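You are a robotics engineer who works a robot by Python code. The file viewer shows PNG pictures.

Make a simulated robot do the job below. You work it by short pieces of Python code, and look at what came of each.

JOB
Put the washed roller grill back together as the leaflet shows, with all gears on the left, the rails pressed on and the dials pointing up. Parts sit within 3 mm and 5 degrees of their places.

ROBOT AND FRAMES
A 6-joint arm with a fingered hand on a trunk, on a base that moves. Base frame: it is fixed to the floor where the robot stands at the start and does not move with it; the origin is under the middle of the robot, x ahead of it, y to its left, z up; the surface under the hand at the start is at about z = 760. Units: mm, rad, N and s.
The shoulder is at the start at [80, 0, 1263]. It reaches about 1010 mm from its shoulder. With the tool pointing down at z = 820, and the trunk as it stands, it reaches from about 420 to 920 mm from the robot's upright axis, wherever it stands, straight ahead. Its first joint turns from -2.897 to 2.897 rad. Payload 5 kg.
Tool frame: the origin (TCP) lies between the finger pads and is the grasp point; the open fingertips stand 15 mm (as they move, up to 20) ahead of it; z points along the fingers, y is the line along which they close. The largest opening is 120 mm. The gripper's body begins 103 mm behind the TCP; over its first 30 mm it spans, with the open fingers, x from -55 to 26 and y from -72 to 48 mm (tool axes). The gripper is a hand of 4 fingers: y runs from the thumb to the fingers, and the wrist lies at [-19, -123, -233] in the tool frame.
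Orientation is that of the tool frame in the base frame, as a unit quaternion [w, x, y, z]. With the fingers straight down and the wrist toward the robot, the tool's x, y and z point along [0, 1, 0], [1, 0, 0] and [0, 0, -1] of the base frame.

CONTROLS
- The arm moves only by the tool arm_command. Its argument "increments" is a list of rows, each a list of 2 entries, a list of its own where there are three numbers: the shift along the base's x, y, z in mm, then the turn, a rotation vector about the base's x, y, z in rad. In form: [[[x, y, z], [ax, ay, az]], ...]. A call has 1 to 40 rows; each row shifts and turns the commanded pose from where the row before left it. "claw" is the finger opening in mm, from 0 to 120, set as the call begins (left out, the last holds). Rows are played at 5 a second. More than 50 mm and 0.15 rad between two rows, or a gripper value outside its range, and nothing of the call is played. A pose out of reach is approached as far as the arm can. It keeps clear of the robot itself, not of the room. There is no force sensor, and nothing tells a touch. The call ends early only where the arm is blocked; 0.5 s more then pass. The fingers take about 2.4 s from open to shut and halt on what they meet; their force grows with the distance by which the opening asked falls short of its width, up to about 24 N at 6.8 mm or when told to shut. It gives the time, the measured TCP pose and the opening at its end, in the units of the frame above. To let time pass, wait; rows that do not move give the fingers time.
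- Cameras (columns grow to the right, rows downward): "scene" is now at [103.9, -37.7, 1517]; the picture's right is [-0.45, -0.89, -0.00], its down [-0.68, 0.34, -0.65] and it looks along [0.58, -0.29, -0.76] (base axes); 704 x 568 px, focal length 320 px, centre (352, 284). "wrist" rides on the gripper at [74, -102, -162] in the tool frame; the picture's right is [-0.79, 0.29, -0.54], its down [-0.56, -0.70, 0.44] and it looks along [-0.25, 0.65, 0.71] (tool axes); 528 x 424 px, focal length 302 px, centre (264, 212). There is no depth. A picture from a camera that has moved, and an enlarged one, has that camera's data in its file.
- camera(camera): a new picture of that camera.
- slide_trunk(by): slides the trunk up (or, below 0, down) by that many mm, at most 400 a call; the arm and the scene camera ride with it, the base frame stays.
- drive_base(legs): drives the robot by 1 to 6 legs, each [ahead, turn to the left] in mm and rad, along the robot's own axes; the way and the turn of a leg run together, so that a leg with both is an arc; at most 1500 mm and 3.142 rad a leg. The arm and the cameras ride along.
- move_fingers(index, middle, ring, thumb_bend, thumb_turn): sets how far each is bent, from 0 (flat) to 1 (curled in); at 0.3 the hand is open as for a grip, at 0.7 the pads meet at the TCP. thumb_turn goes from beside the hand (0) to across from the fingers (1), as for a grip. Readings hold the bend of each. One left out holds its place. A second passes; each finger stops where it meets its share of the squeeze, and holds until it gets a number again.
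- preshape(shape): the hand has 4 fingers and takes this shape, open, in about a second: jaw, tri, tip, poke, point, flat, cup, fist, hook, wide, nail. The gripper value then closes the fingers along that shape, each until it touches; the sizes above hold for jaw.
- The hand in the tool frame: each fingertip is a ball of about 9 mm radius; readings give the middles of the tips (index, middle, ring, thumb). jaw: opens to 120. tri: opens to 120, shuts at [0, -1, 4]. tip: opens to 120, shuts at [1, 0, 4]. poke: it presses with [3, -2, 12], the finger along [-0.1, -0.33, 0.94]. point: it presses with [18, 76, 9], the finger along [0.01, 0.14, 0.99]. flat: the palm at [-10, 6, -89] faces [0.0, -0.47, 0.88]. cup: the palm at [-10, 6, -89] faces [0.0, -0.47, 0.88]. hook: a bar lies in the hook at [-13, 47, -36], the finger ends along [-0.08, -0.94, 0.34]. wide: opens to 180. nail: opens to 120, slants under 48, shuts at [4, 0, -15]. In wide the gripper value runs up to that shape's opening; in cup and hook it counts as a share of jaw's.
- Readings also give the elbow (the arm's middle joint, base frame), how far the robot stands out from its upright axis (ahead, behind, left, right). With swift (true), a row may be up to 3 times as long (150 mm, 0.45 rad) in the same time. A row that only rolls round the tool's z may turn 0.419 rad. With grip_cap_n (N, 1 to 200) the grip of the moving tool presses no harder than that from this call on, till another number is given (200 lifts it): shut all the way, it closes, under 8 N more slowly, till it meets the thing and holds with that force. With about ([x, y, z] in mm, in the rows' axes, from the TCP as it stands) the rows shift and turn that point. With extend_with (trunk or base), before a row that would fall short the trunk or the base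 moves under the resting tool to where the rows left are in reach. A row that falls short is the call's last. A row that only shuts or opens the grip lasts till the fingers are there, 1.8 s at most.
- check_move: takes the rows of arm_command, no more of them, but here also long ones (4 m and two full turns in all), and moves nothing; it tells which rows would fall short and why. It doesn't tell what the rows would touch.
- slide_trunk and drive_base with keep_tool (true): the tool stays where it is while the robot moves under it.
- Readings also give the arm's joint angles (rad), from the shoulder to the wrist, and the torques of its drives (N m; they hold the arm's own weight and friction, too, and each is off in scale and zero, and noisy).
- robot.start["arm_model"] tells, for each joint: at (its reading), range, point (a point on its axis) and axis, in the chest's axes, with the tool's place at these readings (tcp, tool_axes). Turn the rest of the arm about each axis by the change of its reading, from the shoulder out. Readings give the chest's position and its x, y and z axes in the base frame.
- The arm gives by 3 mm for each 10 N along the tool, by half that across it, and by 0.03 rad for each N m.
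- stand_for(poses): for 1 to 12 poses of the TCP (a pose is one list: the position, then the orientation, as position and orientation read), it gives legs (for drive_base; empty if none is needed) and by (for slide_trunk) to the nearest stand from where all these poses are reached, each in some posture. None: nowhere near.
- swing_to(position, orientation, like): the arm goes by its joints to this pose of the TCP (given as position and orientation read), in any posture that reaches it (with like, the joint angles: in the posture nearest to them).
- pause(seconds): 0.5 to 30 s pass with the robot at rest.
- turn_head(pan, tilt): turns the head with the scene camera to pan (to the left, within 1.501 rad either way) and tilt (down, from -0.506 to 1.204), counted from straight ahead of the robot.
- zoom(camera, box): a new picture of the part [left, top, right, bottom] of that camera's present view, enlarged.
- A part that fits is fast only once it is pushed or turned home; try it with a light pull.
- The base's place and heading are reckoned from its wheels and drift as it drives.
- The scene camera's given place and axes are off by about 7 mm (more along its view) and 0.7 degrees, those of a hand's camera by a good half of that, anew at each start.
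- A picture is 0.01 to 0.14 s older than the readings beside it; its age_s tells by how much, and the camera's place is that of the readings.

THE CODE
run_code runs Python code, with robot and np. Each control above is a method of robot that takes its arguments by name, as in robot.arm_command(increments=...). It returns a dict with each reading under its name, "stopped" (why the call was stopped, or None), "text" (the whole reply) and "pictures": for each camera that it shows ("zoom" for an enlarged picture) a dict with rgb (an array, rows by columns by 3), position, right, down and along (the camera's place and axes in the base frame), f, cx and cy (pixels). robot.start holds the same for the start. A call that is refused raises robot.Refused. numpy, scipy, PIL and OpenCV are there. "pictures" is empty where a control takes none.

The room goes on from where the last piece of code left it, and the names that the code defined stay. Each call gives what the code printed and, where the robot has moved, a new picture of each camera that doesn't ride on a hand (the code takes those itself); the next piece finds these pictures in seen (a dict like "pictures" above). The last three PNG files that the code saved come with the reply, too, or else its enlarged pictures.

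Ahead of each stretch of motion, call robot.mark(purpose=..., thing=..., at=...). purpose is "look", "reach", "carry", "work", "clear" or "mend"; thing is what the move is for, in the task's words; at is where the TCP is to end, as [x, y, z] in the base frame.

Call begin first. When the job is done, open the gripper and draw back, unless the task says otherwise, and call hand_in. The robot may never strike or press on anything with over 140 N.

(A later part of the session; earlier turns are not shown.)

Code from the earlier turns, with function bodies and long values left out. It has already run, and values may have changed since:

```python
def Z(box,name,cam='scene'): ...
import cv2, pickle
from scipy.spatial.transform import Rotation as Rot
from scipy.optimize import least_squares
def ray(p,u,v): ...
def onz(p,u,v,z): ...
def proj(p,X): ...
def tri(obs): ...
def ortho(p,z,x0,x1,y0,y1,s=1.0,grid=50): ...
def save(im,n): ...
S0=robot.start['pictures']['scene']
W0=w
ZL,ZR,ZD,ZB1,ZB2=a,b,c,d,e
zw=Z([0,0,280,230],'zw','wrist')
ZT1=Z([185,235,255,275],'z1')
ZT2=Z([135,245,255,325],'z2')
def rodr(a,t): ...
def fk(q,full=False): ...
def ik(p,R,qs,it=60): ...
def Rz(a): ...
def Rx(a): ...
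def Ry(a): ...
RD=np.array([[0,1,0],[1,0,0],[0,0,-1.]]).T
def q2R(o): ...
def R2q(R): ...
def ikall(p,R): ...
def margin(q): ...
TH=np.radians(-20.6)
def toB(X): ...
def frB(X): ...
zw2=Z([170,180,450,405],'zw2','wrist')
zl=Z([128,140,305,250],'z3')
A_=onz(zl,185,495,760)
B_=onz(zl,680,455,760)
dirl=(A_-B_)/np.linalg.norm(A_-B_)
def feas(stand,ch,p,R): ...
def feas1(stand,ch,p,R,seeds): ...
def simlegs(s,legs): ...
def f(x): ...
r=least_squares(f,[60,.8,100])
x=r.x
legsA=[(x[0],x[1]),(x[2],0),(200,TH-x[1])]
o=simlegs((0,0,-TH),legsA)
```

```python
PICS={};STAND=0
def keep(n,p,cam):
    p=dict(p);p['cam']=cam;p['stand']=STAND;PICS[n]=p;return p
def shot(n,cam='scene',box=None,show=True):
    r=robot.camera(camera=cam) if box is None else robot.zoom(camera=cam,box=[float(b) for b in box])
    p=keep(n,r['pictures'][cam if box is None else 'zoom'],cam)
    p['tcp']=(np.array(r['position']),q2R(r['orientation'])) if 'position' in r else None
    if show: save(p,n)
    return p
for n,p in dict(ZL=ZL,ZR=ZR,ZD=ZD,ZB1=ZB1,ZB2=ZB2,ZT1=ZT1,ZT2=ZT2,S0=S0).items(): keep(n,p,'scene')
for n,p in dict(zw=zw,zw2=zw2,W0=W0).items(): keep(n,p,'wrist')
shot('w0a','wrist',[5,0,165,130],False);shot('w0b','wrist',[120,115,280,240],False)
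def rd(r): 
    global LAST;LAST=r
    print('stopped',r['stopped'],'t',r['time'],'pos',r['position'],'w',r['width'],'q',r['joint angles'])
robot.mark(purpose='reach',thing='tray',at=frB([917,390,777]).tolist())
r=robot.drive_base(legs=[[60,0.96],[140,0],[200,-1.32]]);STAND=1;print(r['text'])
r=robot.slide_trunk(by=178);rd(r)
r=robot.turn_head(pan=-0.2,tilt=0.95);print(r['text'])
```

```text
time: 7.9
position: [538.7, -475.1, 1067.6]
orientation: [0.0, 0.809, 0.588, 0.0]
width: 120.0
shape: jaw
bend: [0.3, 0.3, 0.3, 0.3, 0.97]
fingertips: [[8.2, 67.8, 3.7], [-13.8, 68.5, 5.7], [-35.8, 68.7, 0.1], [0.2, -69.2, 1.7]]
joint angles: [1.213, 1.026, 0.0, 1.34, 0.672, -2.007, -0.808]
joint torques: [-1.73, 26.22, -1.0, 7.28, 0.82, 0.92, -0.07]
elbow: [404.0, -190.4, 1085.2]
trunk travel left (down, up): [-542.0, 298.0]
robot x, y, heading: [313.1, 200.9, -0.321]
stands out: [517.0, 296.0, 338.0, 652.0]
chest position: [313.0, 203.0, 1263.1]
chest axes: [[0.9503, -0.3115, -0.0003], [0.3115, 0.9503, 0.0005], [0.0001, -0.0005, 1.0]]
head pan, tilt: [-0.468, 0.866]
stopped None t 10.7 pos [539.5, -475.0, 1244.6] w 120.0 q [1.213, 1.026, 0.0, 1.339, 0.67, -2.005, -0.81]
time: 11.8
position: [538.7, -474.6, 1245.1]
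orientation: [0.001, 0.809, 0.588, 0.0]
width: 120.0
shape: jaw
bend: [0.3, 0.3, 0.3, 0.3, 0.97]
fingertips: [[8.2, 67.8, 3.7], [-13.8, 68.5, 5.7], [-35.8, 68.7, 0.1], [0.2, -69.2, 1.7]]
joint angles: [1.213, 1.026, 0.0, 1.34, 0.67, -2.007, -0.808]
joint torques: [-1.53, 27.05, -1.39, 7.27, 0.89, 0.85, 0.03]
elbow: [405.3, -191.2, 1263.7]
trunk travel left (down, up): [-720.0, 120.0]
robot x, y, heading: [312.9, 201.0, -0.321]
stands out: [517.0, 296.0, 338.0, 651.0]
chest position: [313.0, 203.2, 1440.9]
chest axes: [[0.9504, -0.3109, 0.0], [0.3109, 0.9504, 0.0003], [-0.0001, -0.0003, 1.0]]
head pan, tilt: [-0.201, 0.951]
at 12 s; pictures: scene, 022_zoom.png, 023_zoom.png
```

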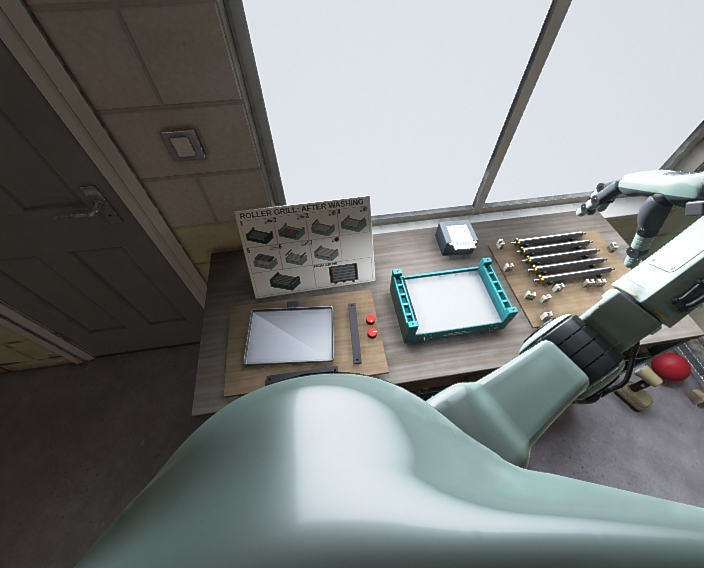

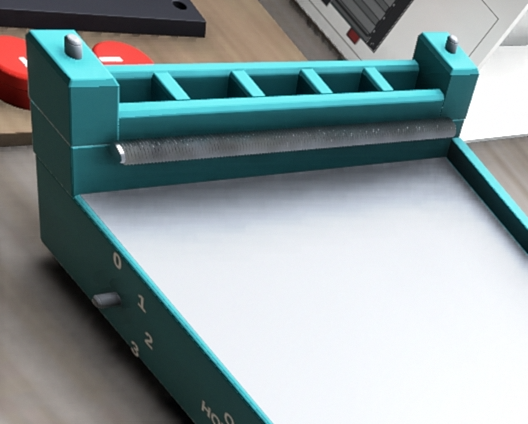

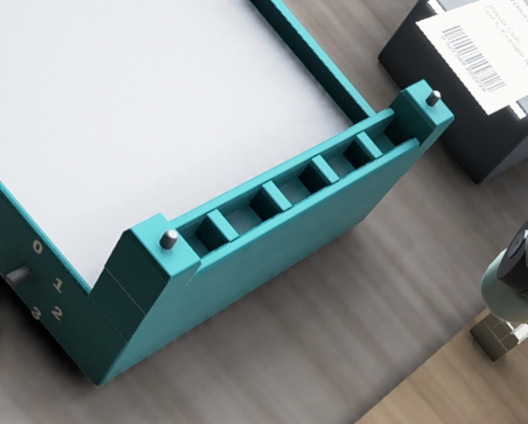

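```python
shot('s1full',show=False);shot('s1T',box=[235,285,352,380]);shot('s1L',box=[355,255,472,350]);shot('s1R',box=[440,245,557,340])
shot('s1D',box=[300,290,417,385],show=False);shot('s1M',box=[485,220,635,330],show=False);shot('w1','wrist',show=False)
```

```text
at 12 s; pictures: s1T.png, s1L.png, s1R.png
```

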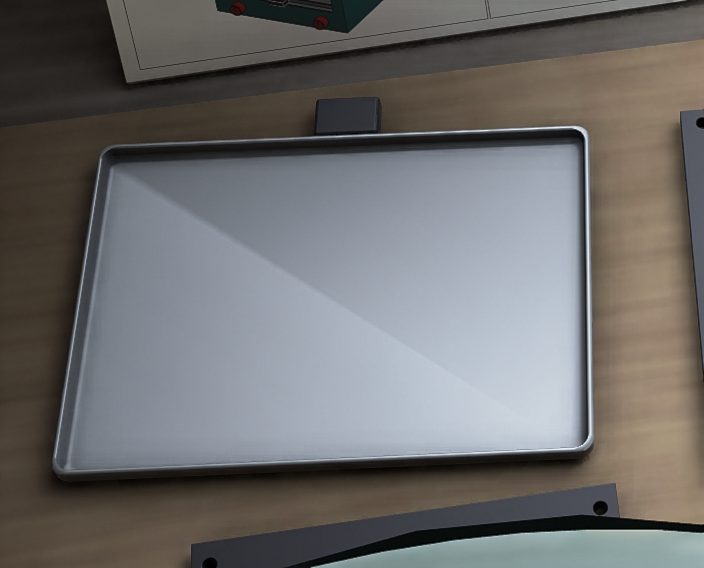

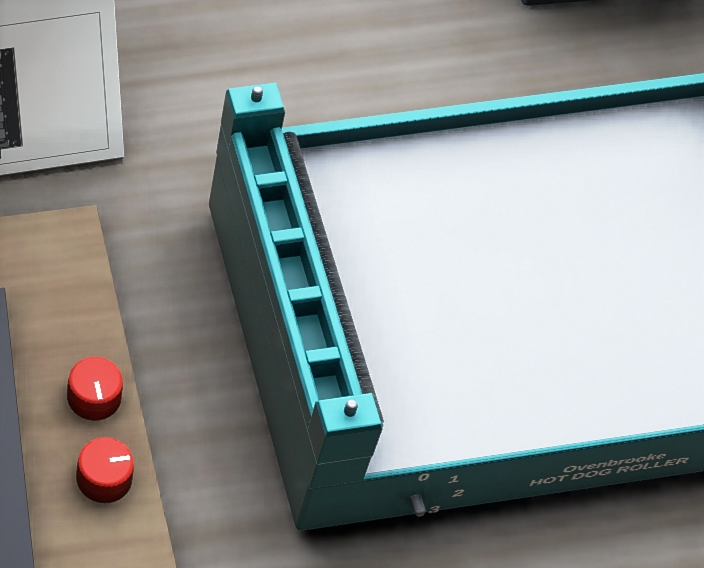

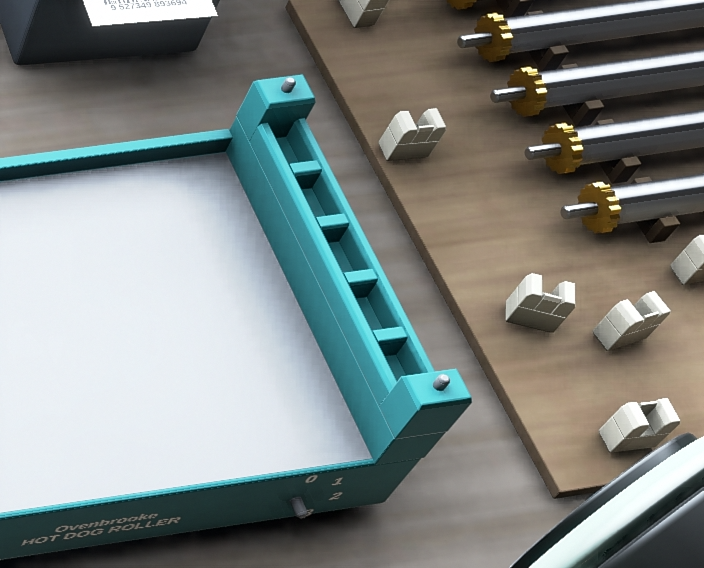

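```python
save(PICS['s1M'],'a');save(PICS['w1'],'b');shot('s1H',box=[270,290,320,330])
```

```text
at 12 s; pictures: a.png, b.png, s1H.png
```

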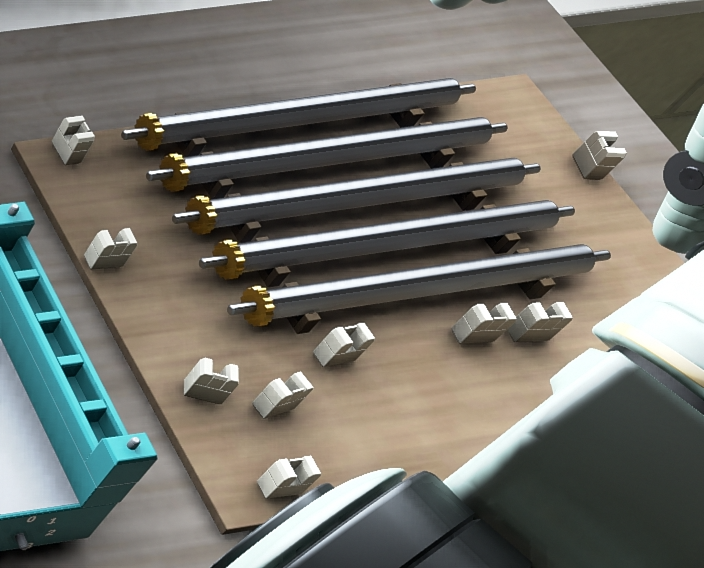

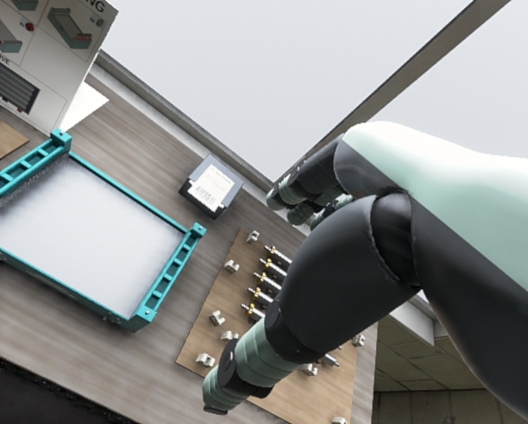

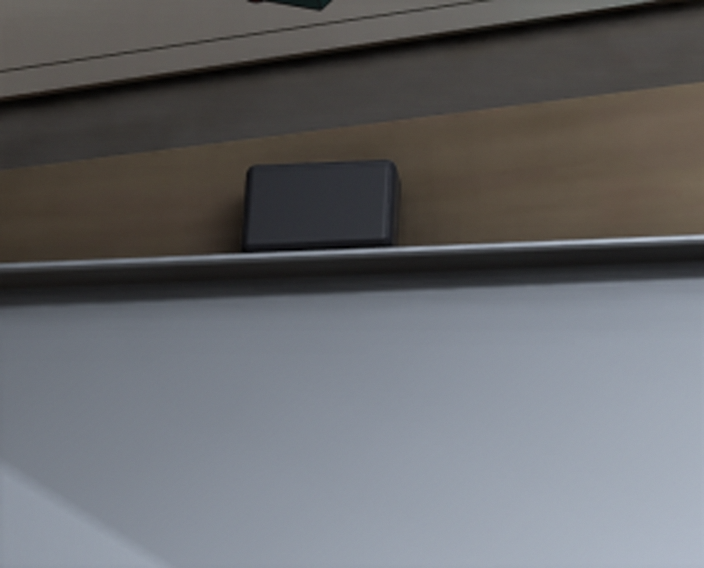

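```python
GP0=dict(a=152,b=95,wi=14,wo=14,pi=10,po=10,zp=872,zpin=880,zf=808,zb=768,shy=105,shz=790,shx=120,zw=850)
def gpt(n,g):
    if n in('shL','shR'): return np.array([-g['shx'],g['shy']*(1 if n[2]=='L' else -1),g['shz']])
    sx=-1 if n[0]=='F' else 1; sy=1 if n[1]=='L' else -1; k=n[2:]
    if k=='pin': return np.array([sx*g['b'],sy*g['a'],g['zpin']])
    if k=='bot': return np.array([sx*(g['b']+g['po']),sy*(g['a']+g['wo']),g['zb']])
    if k=='flo': return np.array([sx*(g['b']+g['po']),sy*(g['a']-g['wi']),g['zf']])
    ex=-1 if k[0]=='f' else 1
    x=sx*g['b']+ex*(g['po'] if ex==sx else g['pi'])
    y=sy*(g['a']+g['wo'] if k[1]=='o' else g['a']-g['wi'])
    return np.array([x,y,g['zp']])
OBS={
'w0a':dict(FLpin=(72,38),BLpin=(453,37),FLfo=(26,30),FLfi=(71,83),FLbi=(119,82),BLfo=(418,33),BLfi=(450,72),BLbi=(478,70),FLbot=(42,243),FLflo=(75,196),shL=(95,301)),
'w0b':dict(FRpin=(172,235),BRpin=(437,95),FRfi=(130,229),FRbi=(161,213),FRbo=(201,260),FRfo=(171,280),BRfi=(402,91),BRbi=(423,79),BRbo=(454,115),BRfo=(435,129),FRbot=(98,386),FRflo=(89,294),shR=(10,278)),
's1L':dict(BLpin=(258,91),FLpin=(352,404),BLbo=(226,88),BLbi=(277,83),BLfi=(284,110),BLfo=(233,116),FLbo=(315,401),FLbi=(373,393),FLfi=(383,424),FLfo=(324,433),FLbot=(298,530),FLflo=(364,477),shL=(421,512)),
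's1R':dict(BRpin=(290,82),FRpin=(443,379),BRbi=(253,81),BRbo=(302,75),BRfo=(315,99),BRfi=(265,105),FRbi=(401,376),FRbo=(456,369),FRfo=(472,399),FRfi=(417,407),FRbot=(385,501),FRflo=(374,460),shR=(303,513)),
'ZL':dict(BLpin=(240,81),FLpin=(249,344),BLbo=(216,83),BLbi=(267,80),BLfi=(269,104),BLfo=(217,107),FLbo=(221,345),FLbi=(278,341),FLfi=(280,367),FLfo=(222,371),FLbot=(244,521),FLflo=(291,450),shL=(362,498)),
'ZR':dict(BRpin=(360,73),FRpin=(446,326),BRbi=(331,75),BRbo=(380,72),BRfo=(387,95),BRfi=(338,98),FRbi=(411,326),FRbo=(467,322),FRfo=(477,348),FRfi=(420,352),FRbot=(438,499),FRflo=(402,436),shR=(335,494)),
}
CAL={'scene':np.zeros(6),'wrist':np.zeros(6)}
def corr(p,c=None,nz=None):
    c=CAL[p['cam']] if c is None else c
    if nz is not None: c=c+nz
    R=np.array([p['right'],p['down'],p['along']]).T
    U,_,Vt=np.linalg.svd(R);R=U@Vt
    R2=R@Rot.from_rotvec(c[3:]).as_matrix()
    q=dict(p);q['position']=np.array(p['position'])+R@c[:3];q['right'],q['down'],q['along']=R2.T
    return q
def C(n): return corr(PICS[n])
GPOSE={0:np.array([*frB([805,-107,0])[:2],TH]),1:np.array([*frB([805,-107,0])[:2],TH])}
G=dict(GP0)
def g2w(X,gp): return np.asarray(X,float)@Rz(gp[2]).T+[gp[0],gp[1],0]
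def w2g(X,gp): return (np.asarray(X,float)-[gp[0],gp[1],0])@Rz(gp[2])
FREE={}; FOBS={}   # free landmarks: name -> xyz (grill frame); pic -> {name:(u,v)}
NZ={}
def rest(p): return (p['cam'],)+tuple(np.round(p['position'],1))
def BA(verbose=True,use=None):
    global G
    names=[n for n in set(OBS)|set(FOBS) if use is None or n in use]
    rests=sorted({rest(PICS[n]) for n in names});sts=sorted({PICS[n]['stand'] for n in names});gk=list(G);fk_=sorted({k for n in names for k in FOBS.get(n,{})})
    x0=np.r_[CAL['scene'],CAL['wrist'],[G[k] for k in gk],np.concatenate([GPOSE[s] for s in sts]),np.concatenate([NZ.get(r,np.zeros(6)) for r in rests]),np.concatenate([FREE[k] for k in fk_]) if fk_ else []]
    def unpack(x):
        i=12;g=dict(zip(gk,x[i:i+len(gk)]));i+=len(gk);gp={s:x[i+3*j:i+3*j+3] for j,s in enumerate(sts)};i+=3*len(sts)
        nz={r:x[i+6*j:i+6*j+6] for j,r in enumerate(rests)};i+=6*len(rests);fr={k:x[i+3*j:i+3*j+3] for j,k in enumerate(fk_)}
        return {'scene':x[:6],'wrist':x[6:12]},g,gp,nz,fr
    def res(x,rep=False):
        cal,g,gp,nz,fr=unpack(x);out=[cal['scene']/[4,4,7,.008,.008,.008],cal['wrist']/[2.5,2.5,4,.005,.005,.005],[(g[k]-GP0[k])/30 for k in gk]]
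        for r in rests: out.append(nz[r]/[.4,.4,.4,.001,.001,.001])
        for n in sorted(names):
            p=PICS[n];q=corr(p,cal[p['cam']],nz[rest(p)]);o=OBS.get(n,{});fo=FOBS.get(n,{})
            X=np.array([gpt(k,g) for k in o]+[fr[k] for k in fo]);uv=np.array(list(o.values())+list(fo.values()),float)+0.5
            Xw=g2w(X,gp[p['stand']]);e=proj(q,Xw)-uv
            mm=np.linalg.norm(Xw-q['position'],axis=1)/p['f']
            sg=np.sqrt(0.9**2+(0.25/mm)**2)
            out.append((e/sg[:,None]).ravel())
            if rep: print(n,'rms px %.2f'%np.sqrt((e**2).mean()),{k:np.round(v,1).tolist() for k,v,s in zip(list(o)+list(fo),e,sg) if abs(v).max()>2.2*s})
        return np.concatenate(out)
    r=least_squares(res,x0,loss='soft_l1',f_scale=2,x_scale='jac')
    cal,g,gp,nz,fr=unpack(r.x);CAL.update(cal);G=g;GPOSE.update(gp);NZ.update(nz);FREE.update(fr)
    if verbose:
        res(r.x,True);sd=np.sqrt(np.diag(np.linalg.pinv(r.jac.T@r.jac)));scal,sg_,sgp,_,_=unpack(sd)
        for c in cal: print(c,cal[c][:3],np.round(cal[c][3:]*1000,1),'sd',scal[c][:3],np.round(scal[c][3:]*1000,1))
        print({k:(round(g[k],1),round(sg_[k],1)) for k in g})
        for s in sts: print(s,gp[s][:2],np.degrees(gp[s][2]).round(2),'sd',sgp[s][:2])
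BA()
```

```text
ZL rms px 0.86 {}
ZR rms px 0.74 {}
s1L rms px 1.04 {}
s1R rms px 1.02 {}
w0a rms px 1.30 {'FLbot': [-2.1, -3.7]}
w0b rms px 1.14 {'FRfi': [-2.6, -0.6]}
scene [ 2.02  1.58 -6.34] [-10.8  -7.4  -5.2] sd [3.27 2.6  5.37] [1.8 3.  3.6]
wrist [-0.04 -0.82  3.16] [-2.2  0.7  6.6] sd [2.2  2.32 3.82] [2.9 2.6 3.4]
{'a': (np.float64(149.6), np.float64(1.1)), 'b': (np.float64(94.2), np.float64(0.7)), 'wi': (np.float64(13.6), np.float64(0.2)), 'wo': (np.float64(13.5), np.float64(0.2)), 'pi': (np.float64(8.9), np.float64(0.2)), 'po': (np.float64(8.8), np.float64(0.2)), 'zp': (np.float64(881.5), np.float64(4.3)), 'zpin': (np.float64(889.6), np.float64(4.2)), 'zf': (np.float64(824.6), np.float64(4.6)), 'zb': (np.float64(772.3), np.float64(4.9)), 'shy': (np.float64(103.9), np.float64(0.8)), 'shz': (np.float64(796.9), np.float64(4.7)), 'shx': (np.float64(113.7), np.float64(0.9)), 'zw': (np.float64(850.0), np.float64(30.0))}
0 [ 721.19 -380.1 ] -20.46 sd [4.09 3.12]
1 [ 730.19 -373.08] -20.24 sd [3.46 3.09]
at 12 s; pictures: none, as the robot has not moved
```

```python
def CG(n):
    p=C(n);gp=GPOSE[p['stand']];q=dict(p);q['position']=w2g(p['position'],gp)
    for k in('right','down','along'): q[k]=p[k]@Rz(gp[2])
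    return q
def triG(*obs):
    X,e=tri([(CG(n),u+.5,v+.5) for n,u,v in obs]);return X,np.round(e,1)
def onzG(n,u,v,z): return onz(CG(n),u+.5,v+.5,z)
print('handle BL',triG(('ZT1',188,239),('s1H',248,167)));print('handle BR',triG(('ZT1',292,239),('s1H',392,160)))
print('mat BR',triG(('ZL',123,235),('s1L',96,206)))
print('rail hole',triG(('ZT2',572,437),('s1T',600,508)),triG(('ZT2',166,468),('s1T',210,564)))
print('tray BR',triG(('ZT2',660,116),('s1T',586,130)),'BL',triG(('ZT2',180,114),('s1T',103,149)),'FL',triG(('ZT2',42,383),('s1T',56,471)),'FR',triG(('ZT2',583,383),('s1T',590,447)))
print('leaf',triG(('ZL',165,197),('s1L',123,157)),triG(('ZT2',232,71),('s1T',127,84)))
print('dials',triG(('ZD',451,183),('s1L',95,381)),triG(('ZD',436,278),('s1L',105,462)))
# motion helpers
from scipy.spatial.transform import Slerp
from scipy.ndimage import gaussian_filter1d
CMD=None
def meas(r=None):
    r=LAST if r is None else r
    return np.array(r['position'],float),q2R(r['orientation'])
def sync():
    global CMD;CMD=meas()
def plan(wps,v=45,w=0.13,blend=25,start=None,vend=None):
    p0,R0_=CMD if start is None else start
    Ps=[np.array(p0,float)];Rs=[R0_]
    for p,R in wps: Ps.append(np.array(p,float));Rs.append(Rs[-1] if R is None else R)
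    dense=[];dq=[]
    for i in range(len(Ps)-1):
        rv=Rot.from_matrix(Rs[i+1]@Rs[i].T).as_rotvec()
        L=max(np.linalg.norm(Ps[i+1]-Ps[i]),np.linalg.norm(rv)*v/w,1e-6);n=max(2,int(L))
        for t in np.arange(n)/n:
            dense.append(Ps[i]+t*(Ps[i+1]-Ps[i]));dq.append((Rot.from_rotvec(rv*t)*Rot.from_matrix(Rs[i])).as_quat())
    dense.append(Ps[-1]);dq.append(Rot.from_matrix(Rs[-1]).as_quat());D=np.array(dense);Q=np.array(dq)
    for i in range(1,len(Q)):
        if Q[i]@Q[i-1]<0:Q[i]*=-1
    if blend and len(wps)>1:
        A=np.c_[D,Q];m=min(len(A)-1,int(2*blend))
        Ap=np.r_[2*A[0]-A[m:0:-1],A,2*A[-1]-A[-2:-m-2:-1]]
        A=gaussian_filter1d(Ap,blend/2.5,axis=0,truncate=min(4,m/(blend/2.5)))[m:-m];D=A[:,:3];Q=A[:,3:];Q/=np.linalg.norm(Q,axis=1)[:,None]
    RR=Rot.from_quat(Q);ds=np.maximum(np.linalg.norm(np.diff(D,axis=0),axis=1)/v,(RR[1:]*RR[:-1].inv()).magnitude()/w)+1e-9
    s=np.r_[0,np.cumsum(ds)];S=s[-1]
    n=1
    while True:
        k=np.arange(n);sp=np.minimum(1,np.minimum((k+1)/2.5,(n-k)/3.5))
        if sp.sum()>=S-1e-6:break
        n+=1
    ss=np.cumsum(sp)/sp.sum()*S;sl=Slerp(s,RR)
    out=[(np.array([np.interp(x,s,D[:,j]) for j in range(3)]),sl(min(x,S)).as_matrix()) for x in ss]
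    out[-1]=(Ps[-1],Rs[-1]);return out
def rows(ps,start=None):
    p,R=CMD if start is None else start;o=[]
    for p2,R2 in ps:
        o.append([np.round(p2-p,3).tolist(),np.round(Rot.from_matrix(R2@R.T).as_rotvec(),6).tolist()]);p,R=p2,R2
    return o
def chk(ps,dz=0,q=None,show=False):
    cp=np.array(LAST['chest position'])+[0,0,dz];cR=np.array(LAST['chest axes']).T
    q=np.array(LAST['joint angles'] if q is None else q,float);mm=9;mj=0;bad=[];ez=1e9
    for i,(p,R) in enumerate(ps):
        q2,e=ik(cR.T@(p-cp),cR.T@R,q)
        if e>2e-3: bad.append(i)
        mj=max(mj,abs(q2-q).max());q=q2;mm=min(mm,margin(q));ez=min(ez,(cR@fk(q,True)[2][3]+cp)[2])
        if show: print(i,p,q)
    print('rows',len(ps),'bad',bad,'min margin %.2f'%mm,'max step %.2f'%mj,'elbow z %.0f'%ez,'q end',q);return q,bad
def run(ps,**kw):
    global CMD
    for i in range(0,len(ps),40):
        r=robot.arm_command(increments=rows(ps[i:i+40]),**kw);CMD=ps[i:i+40][-1];rd(r)
        p,R=meas();print('  err',p-CMD[0],np.round(Rot.from_matrix(R@CMD[1].T).as_rotvec()*1000,1),'tips',r['fingertips'])
        if r['stopped']: break
    return r
def go(wps,claw=None,cap=None,**kw):
    ps=plan(wps,**kw);q,bad=chk(ps);assert not bad
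    k={}
    if claw is not None:k['claw']=float(claw)
    if cap is not None:k['grip_cap_n']=cap
    return run(ps,**k)
def grip(w,cap=None):
    k={} if cap is None else {'grip_cap_n':cap}
    return run([CMD],claw=float(w),**k)
def W(X): return g2w(X,GPOSE[STAND])
def Gf(X): return w2g(X,GPOSE[STAND])
def RW(R): return Rz(GPOSE[STAND][2])@R
LAST=r;sync();print(Gf(CMD[0]))
```

```text
handle BL (array([ 99.76, 512.03, 784.23]), array([0.4, 0.4]))
handle BR (array([ 96.44, 478.28, 784.06]), array([0.4, 0.4]))
mat BR (array([112.78, 227.12, 771.54]), array([0.2, 0.2]))
rail hole (array([-156.9 ,  385.05,  784.43]), array([0.2, 0.2])) (array([-155.06,  573.12,  784.34]), array([0.2, 0.2]))
tray BR (array([ 56.56, 365.91, 784.61]), array([0.1, 0.1])) BL (array([ 85.52, 628.78, 785.1 ]), array([0.4, 0.4])) FL (array([-95.67, 648.36, 782.5 ]), array([0.3, 0.3])) FR (array([-123.59,  385.5 ,  781.91]), array([0.7, 0.7]))
leaf (array([147.51, 204.05, 767.06]), array([0.3, 0.3])) (array([138.35, 621.3 , 766.67]), array([0.7, 0.7]))
dials (array([ -9.69, 251.8 , 789.98]), array([0., 0.])) (array([-57.36, 255.6 , 789.91]), array([0., 0.]))
[-144.53 -161.51 1245.1 ]
at 12 s; pictures: none, as the robot has not moved
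```

```python
robot.mark(purpose='reach',thing='tray',at=W([84,497,790]).tolist())
r=robot.preshape(shape='tri');LAST=r;print(r['fingertips'],r['bend'])
LEAN=8
Lm=Ry(np.radians(LEAN))
if (Rz(np.pi)@RD@Lm)[1,2]>0: Lm=Lm.T
RT=Rz(np.radians(-6.3))@RD@Lm
r=go([(W([-68,58,1117]),RW(Rz(np.radians(8))@RD))],claw=46)
print(r['bend'])
shot('w2','wrist');shot('s2',show=False)
```

```text
[[10.2, 67.5, 3.9], [-11.7, 68.7, 5.3], [-31.9, -8.4, -59.7], [-0.4, -69.7, 1.9]] [0.31, 0.3, 0.92, 0.3, 0.97]
rows 8 bad [0, 1, 2, 3, 4] min margin 0.00 max step 0.11 elbow z 1116 q end [ 0.9   0.56  0.    1.88  0.59 -1.98 -0.64]
Traceback (most recent call last):
  File "code18", line 8, in <module>
    r=go([(W([-68,58,1117]),RW(Rz(np.radians(8))@RD))],claw=46)
  File "code17", line 73, in go
    ps=plan(wps,**kw);q,bad=chk(ps);assert not bad
                                           ^^^^^^^
AssertionError
at 13 s; pictures: scene
```

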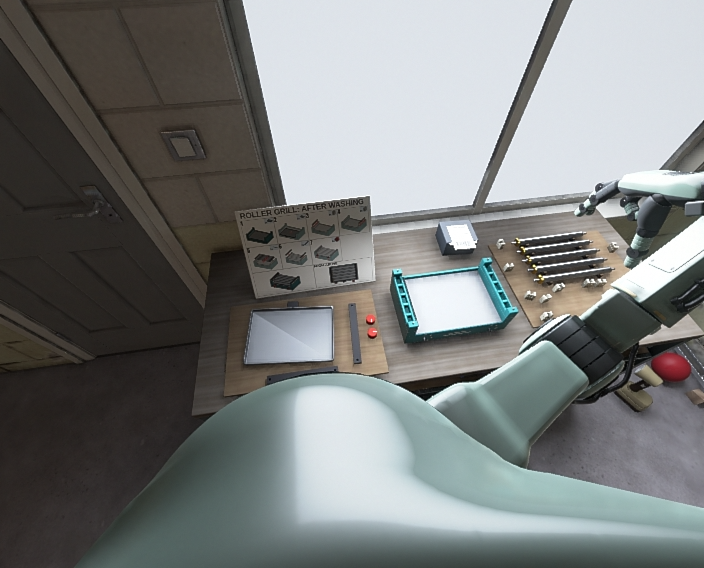

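```python
wp=[(W([-105,-100,1160]),RW(Rz(np.radians(5))@RD)),(W([-60,50,1060]),RW(RD))]
ps=plan(wp);q,bad=chk(ps)
print(robot.check_move(increments=rows(ps))['text'])
if not bad:
    r=run(ps,claw=46.);print(r['bend'])
    shot('w2','wrist');shot('s2',show=False)
```

```text
rows 9 bad [] min margin 0.01 max step 0.10 elbow z 1094 q end [ 0.88  0.46  0.    1.84  0.48 -1.81 -0.61]
every row is in reach
fingertips at the last pose, as now bent (base frame): [[759.0, -318.0, 1057.0], [752.0, -339.0, 1056.0], [673.0, -332.0, 1121.0], [626.0, -280.0, 1059.0]]
stopped None t 15.0 pos [689.2, -304.3, 1060.9] w 46.6 q [0.887, 0.461, 0.0, 1.85, 0.483, -1.819, -0.607]
  err [-1.99  1.11  0.9 ] [0.5 2.8 0.7] tips [[12.6, 32.2, 4.8], [-11.3, 32.3, 5.1], [-31.6, -7.9, -64.6], [0.1, -34.8, 3.5]]
[0.55, 0.55, 0.95, 0.54, 1.0]
at 15 s; pictures: scene, w2.png
```

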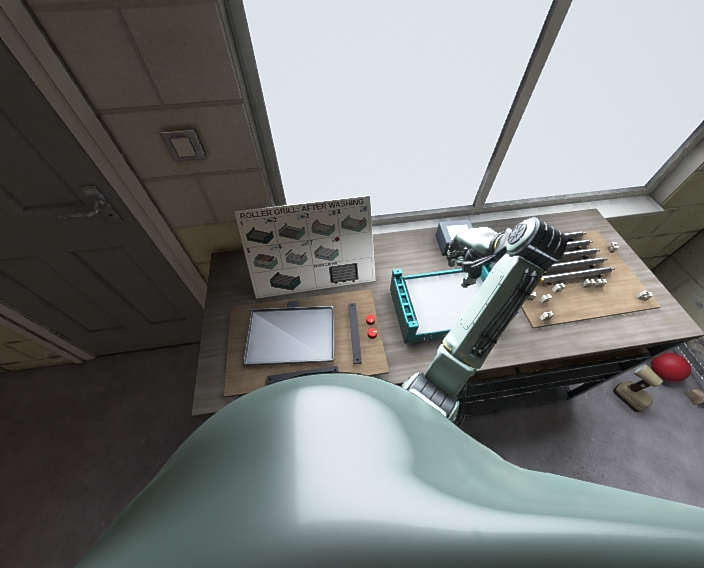

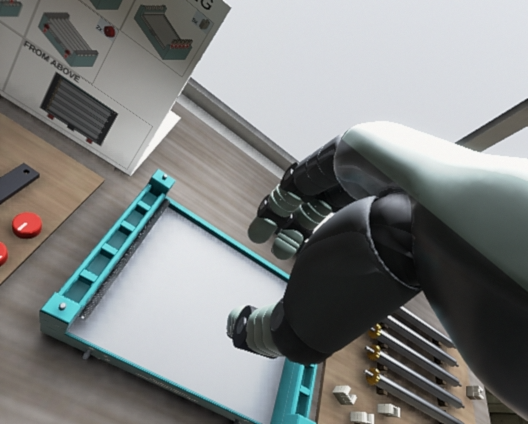

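```python
shot('w2a','wrist',[30,255,140,365]);shot('w2b','wrist',[90,160,210,270]);shot('w2c','wrist',[0,150,130,275]);shot('w2d','wrist',[240,320,370,424],show=False);shot('w2e','wrist',[20,160,270,370],show=False);shot('s2M',box=[560,265,677,360],show=False)
```

```text
at 15 s; pictures: w2a.png, w2b.png, w2c.png
```

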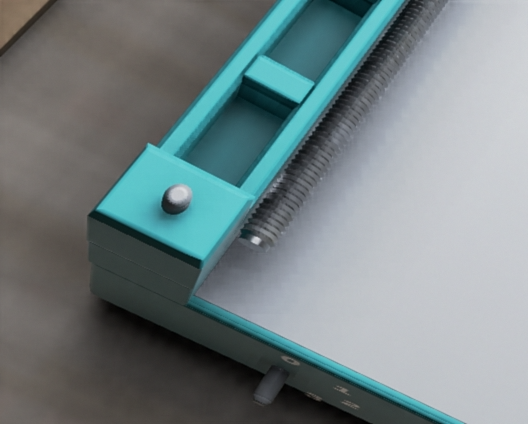

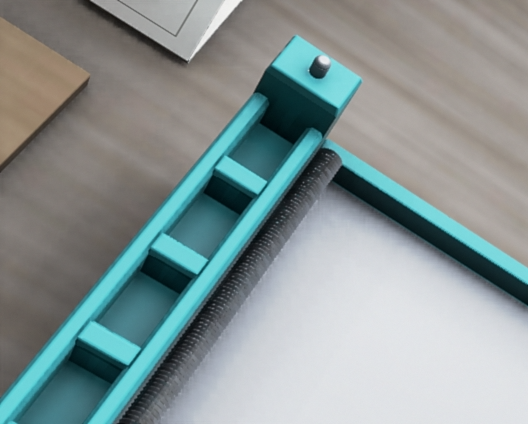

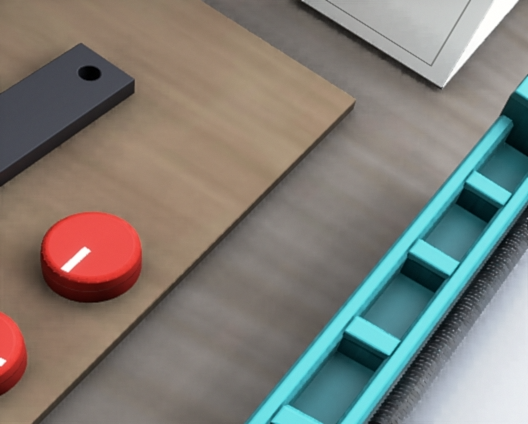

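```python
from scipy.ndimage import map_coordinates, gaussian_filter
OBS['w2a']=dict(FLpin=(179,194),FLbo=(148,143),FLbi=(256,197),FLfi=(200,262),FLfo=(88,213),shL=(262,398))
OBS['w2b']=dict(BLpin=(323,61),BLbo=(296,35),BLbi=(362,79),BLfi=(337,110),BLfo=(269,66))
FOBS['w2c']=dict(matBR=(354,101),leafR=(442,85),hole3=(90,73),dA=(91,249));FOBS['w2b']=dict(matBR=(89,76),leafR=(188,61))
FOBS['ZL']=dict(matBR=(123,235),leafR=(165,197));FOBS['s1L']=dict(matBR=(96,206),leafR=(123,157),dA=(95,381))
FOBS['ZD']=dict(hole3=(331,91),dA=(451,183))
FREE.update(matBR=np.array([112.8,227,771.]),leafR=np.array([147.5,204,767.]),hole3=np.array([54,305,784.]),dA=np.array([-9.7,251.8,790]))
for k,v in dict(wp=8.3,td=8.5,pitch=36.,bw=98.,zbw=838.,zw=863.).items(): GP0[k]=v;G[k]=v
BA()
def gedges(g):
    E=[];a,b=g['a'],g['b']
    for s in(1,-1):
        yo,yi=s*(a+g['wo']),s*(a-g['wi'])
        for sx in(1,-1):
            x1,x2=sx*(b-g['pi']),sx*(b+g['po']);z=g['zp']
            E+=[((x1,yo,z),(x2,yo,z)),((x1,yi,z),(x2,yi,z)),((x1,yo,z),(x1,yi,z)),((x2,yo,z),(x2,yi,z))]
        x=b-g['pi'];z=g['zw']
        for y in(yo,yi): E.append(((-x,y,z),(x,y,z)))
        for k in range(-2,3):
            for y in(s*(a+g['wp']),s*(a-g['wp'])): E.append(((k*g['pitch']-13,y,z),(k*g['pitch']+13,y,z)))
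        for k in(-1.5,-.5,.5,1.5):
            for d in(-.5,.5): E.append(((k*g['pitch']+d*g['td'],s*(a-g['wp']),z),(k*g['pitch']+d*g['td'],s*(a+g['wp']),z)))
    y=a-g['wi']-18
    E+=[((g['bw'],-y,g['zbw']),(g['bw'],y,g['zbw'])),((b+g['po'],-y,g['zbw']),(b+g['po'],y,g['zbw']))]
    return np.array(E,float)
def gboxes(g):
    B=[];a,b=g['a'],g['b']
    for s in(1,-1):
        ys=sorted((s*(a+g['wo']),s*(a-g['wi'])))
        B.append(((-b,ys[0],g['zb']),(b,ys[1],g['zw'])))
        for sx in(1,-1):
            xs=sorted((sx*(b-g['pi']),sx*(b+g['po'])));B.append(((xs[0],ys[0],g['zb']),(xs[1],ys[1],g['zp'])))
            B.append(((sx*b-4,s*a-4,g['zp']),(sx*b+4,s*a+4,g['zpin']+1)))
    return np.array(B,float)
def visible(o,X,B,shr=0.6):
    d=o-X;vis=np.ones(len(X),bool)
    for lo,hi in B:
        with np.errstate(divide='ignore',invalid='ignore'):
            t1=(lo+shr-X)/d;t2=(hi-shr-X)/d
        tn=np.nanmax(np.minimum(t1,t2),1);tf=np.nanmin(np.maximum(t1,t2),1)
        vis&=~((tf>np.maximum(tn,0))&(tn<1))
    return vis
def overlay(p,E,col=(255,0,255),im=None,pts=None,sc=1):
    im=cv2.resize(p['rgb'],None,fx=sc,fy=sc,interpolation=cv2.INTER_CUBIC) if im is None else im
    for e in E:
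        if (((e-p['position'])@p['along'])<20).any():continue
        u=(proj(p,e)*sc-0.5)*16
        if abs(u).max()<1e6: cv2.line(im,tuple(u[0].astype(int)),tuple(u[1].astype(int)),col,1,cv2.LINE_AA,4)
    if pts is not None:
        for u in pts: cv2.circle(im,tuple(((np.array(u)*sc-0.5)*16).astype(int)),24,(255,255,0),-1,cv2.LINE_AA,4)
    return im
def findedges(p,E,B,srch=1.5,test=None,step=5,inset=2.0,thr=4):
    img=gaussian_filter(p['rgb'].astype(float),(0.7,0.7,0));H,Wd=img.shape[:2];out=[]
    for i,(A,Bb) in enumerate(E):
        L=np.linalg.norm(Bb-A)
        if L<2*inset+.5: continue
        n=max(2,int((L-2*inset)/step)+1);ts=np.linspace(inset/L,1-inset/L,n);X=A+ts[:,None]*(Bb-A)
        dep=(X-p['position'])@p['along'];ok=visible(p['position'],X,B)&(dep>20)
        for t,x,dp in zip(ts[ok],X[ok],dep[ok]):
            u=proj(p,x);tg=proj(p,x+(Bb-A)/L)-u;tl=np.linalg.norm(tg);tg/=tl;nr=np.array([-tg[1],tg[0]]);k=max(2.5,srch*p['f']/dp)
            if not(k+3<u[0]<Wd-k-3 and k+3<u[1]<H-k-3):continue
            s=np.arange(-k-1,k+1.01,0.5);a=np.linspace(-1,1,5)*min(3,tl*1.2)
            Pp=u+s[:,None,None]*nr+a[None,:,None]*tg-0.5
            pr=np.stack([map_coordinates(img[...,c],[Pp[...,1],Pp[...,0]],order=1).mean(1) for c in range(3)],-1)
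            gm=np.linalg.norm(pr[2:]-pr[:-2],axis=1);j=gm.argmax()
            if j==0 or j==len(gm)-1 or gm[j]<thr*1.7:continue
            if test is not None and not test(pr[max(0,j-4)],pr[min(len(pr)-1,j+6)]):continue
            dj=0.5*(gm[j-1]-gm[j+1])/(gm[j-1]-2*gm[j]+gm[j+1]);m=u+(s[j+1]+dj*.5)*nr
            out.append((i,t,m[0],m[1],nr[0],nr[1]))
    return np.array(out).reshape(-1,6)
def teal(c): return c[1]>1.35*c[0] and c[2]>1.3*c[0] and c[1]>90
tt=lambda a,b: teal(a) or teal(b)
for n in('w2a','w2b','s1R'):
    p=CG(n);m=findedges(p,gedges(G),gboxes(G),2.0,tt);save(overlay(p,gedges(G),pts=m[:,2:4],sc=2 if n[0]=='w' else 1.5),'o'+n)
```

```text
ZD rms px 0.56 {}
ZL rms px 0.83 {}
ZR rms px 0.74 {}
s1L rms px 0.99 {}
s1R rms px 1.04 {}
w0a rms px 1.37 {'FLfo': [1.5, 2.2], 'FLbot': [-2.0, -3.7]}
w0b rms px 1.14 {'FRfi': [-2.9, -0.4]}
w2a rms px 1.95 {'FLfi': [2.9, 2.2], 'FLfo': [3.7, -2.3]}
w2b rms px 0.84 {}
w2c rms px 0.80 {}
scene [ 0.71  1.17 -7.03] [-11.2  -6.2  -5. ] sd [2.9  2.49 5.4 ] [1.6 2.9 3.4]
wrist [1.27 0.03 3.67] [-2.7  0.2  7.5] sd [2.1  2.16 3.49] [2.6 2.3 3.2]
{'a': (np.float64(150.2), np.float64(1.0)), 'b': (np.float64(94.4), np.float64(0.6)), 'wi': (np.float64(13.6), np.float64(0.2)), 'wo': (np.float64(13.6), np.float64(0.2)), 'pi': (np.float64(8.8), np.float64(0.2)), 'po': (np.float64(9.2), np.float64(0.2)), 'zp': (np.float64(879.3), np.float64(3.8)), 'zpin': (np.float64(887.4), np.float64(3.8)), 'zf': (np.float64(822.1), np.float64(4.1)), 'zb': (np.float64(769.7), np.float64(4.3)), 'shy': (np.float64(104.5), np.float64(0.7)), 'shz': (np.float64(794.0), np.float64(4.2)), 'shx': (np.float64(113.8), np.float64(0.8)), 'zw': (np.float64(863.0), np.float64(30.0)), 'wp': (np.float64(8.3), np.float64(30.0)), 'td': (np.float64(8.5), np.float64(30.0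)), 'pitch': (np.float64(36.0), np.float64(30.0)), 'bw': (np.float64(98.0), np.float64(30.0)), 'zbw': (np.float64(838.0), np.float64(30.0))}
0 [ 723.04 -381.31] -20.51 sd [3.34 2.83]
1 [ 731.37 -374.72] -20.27 sd [2.63 2.72]
at 15 s; pictures: ow2a.png, ow2b.png, os1R.png
```

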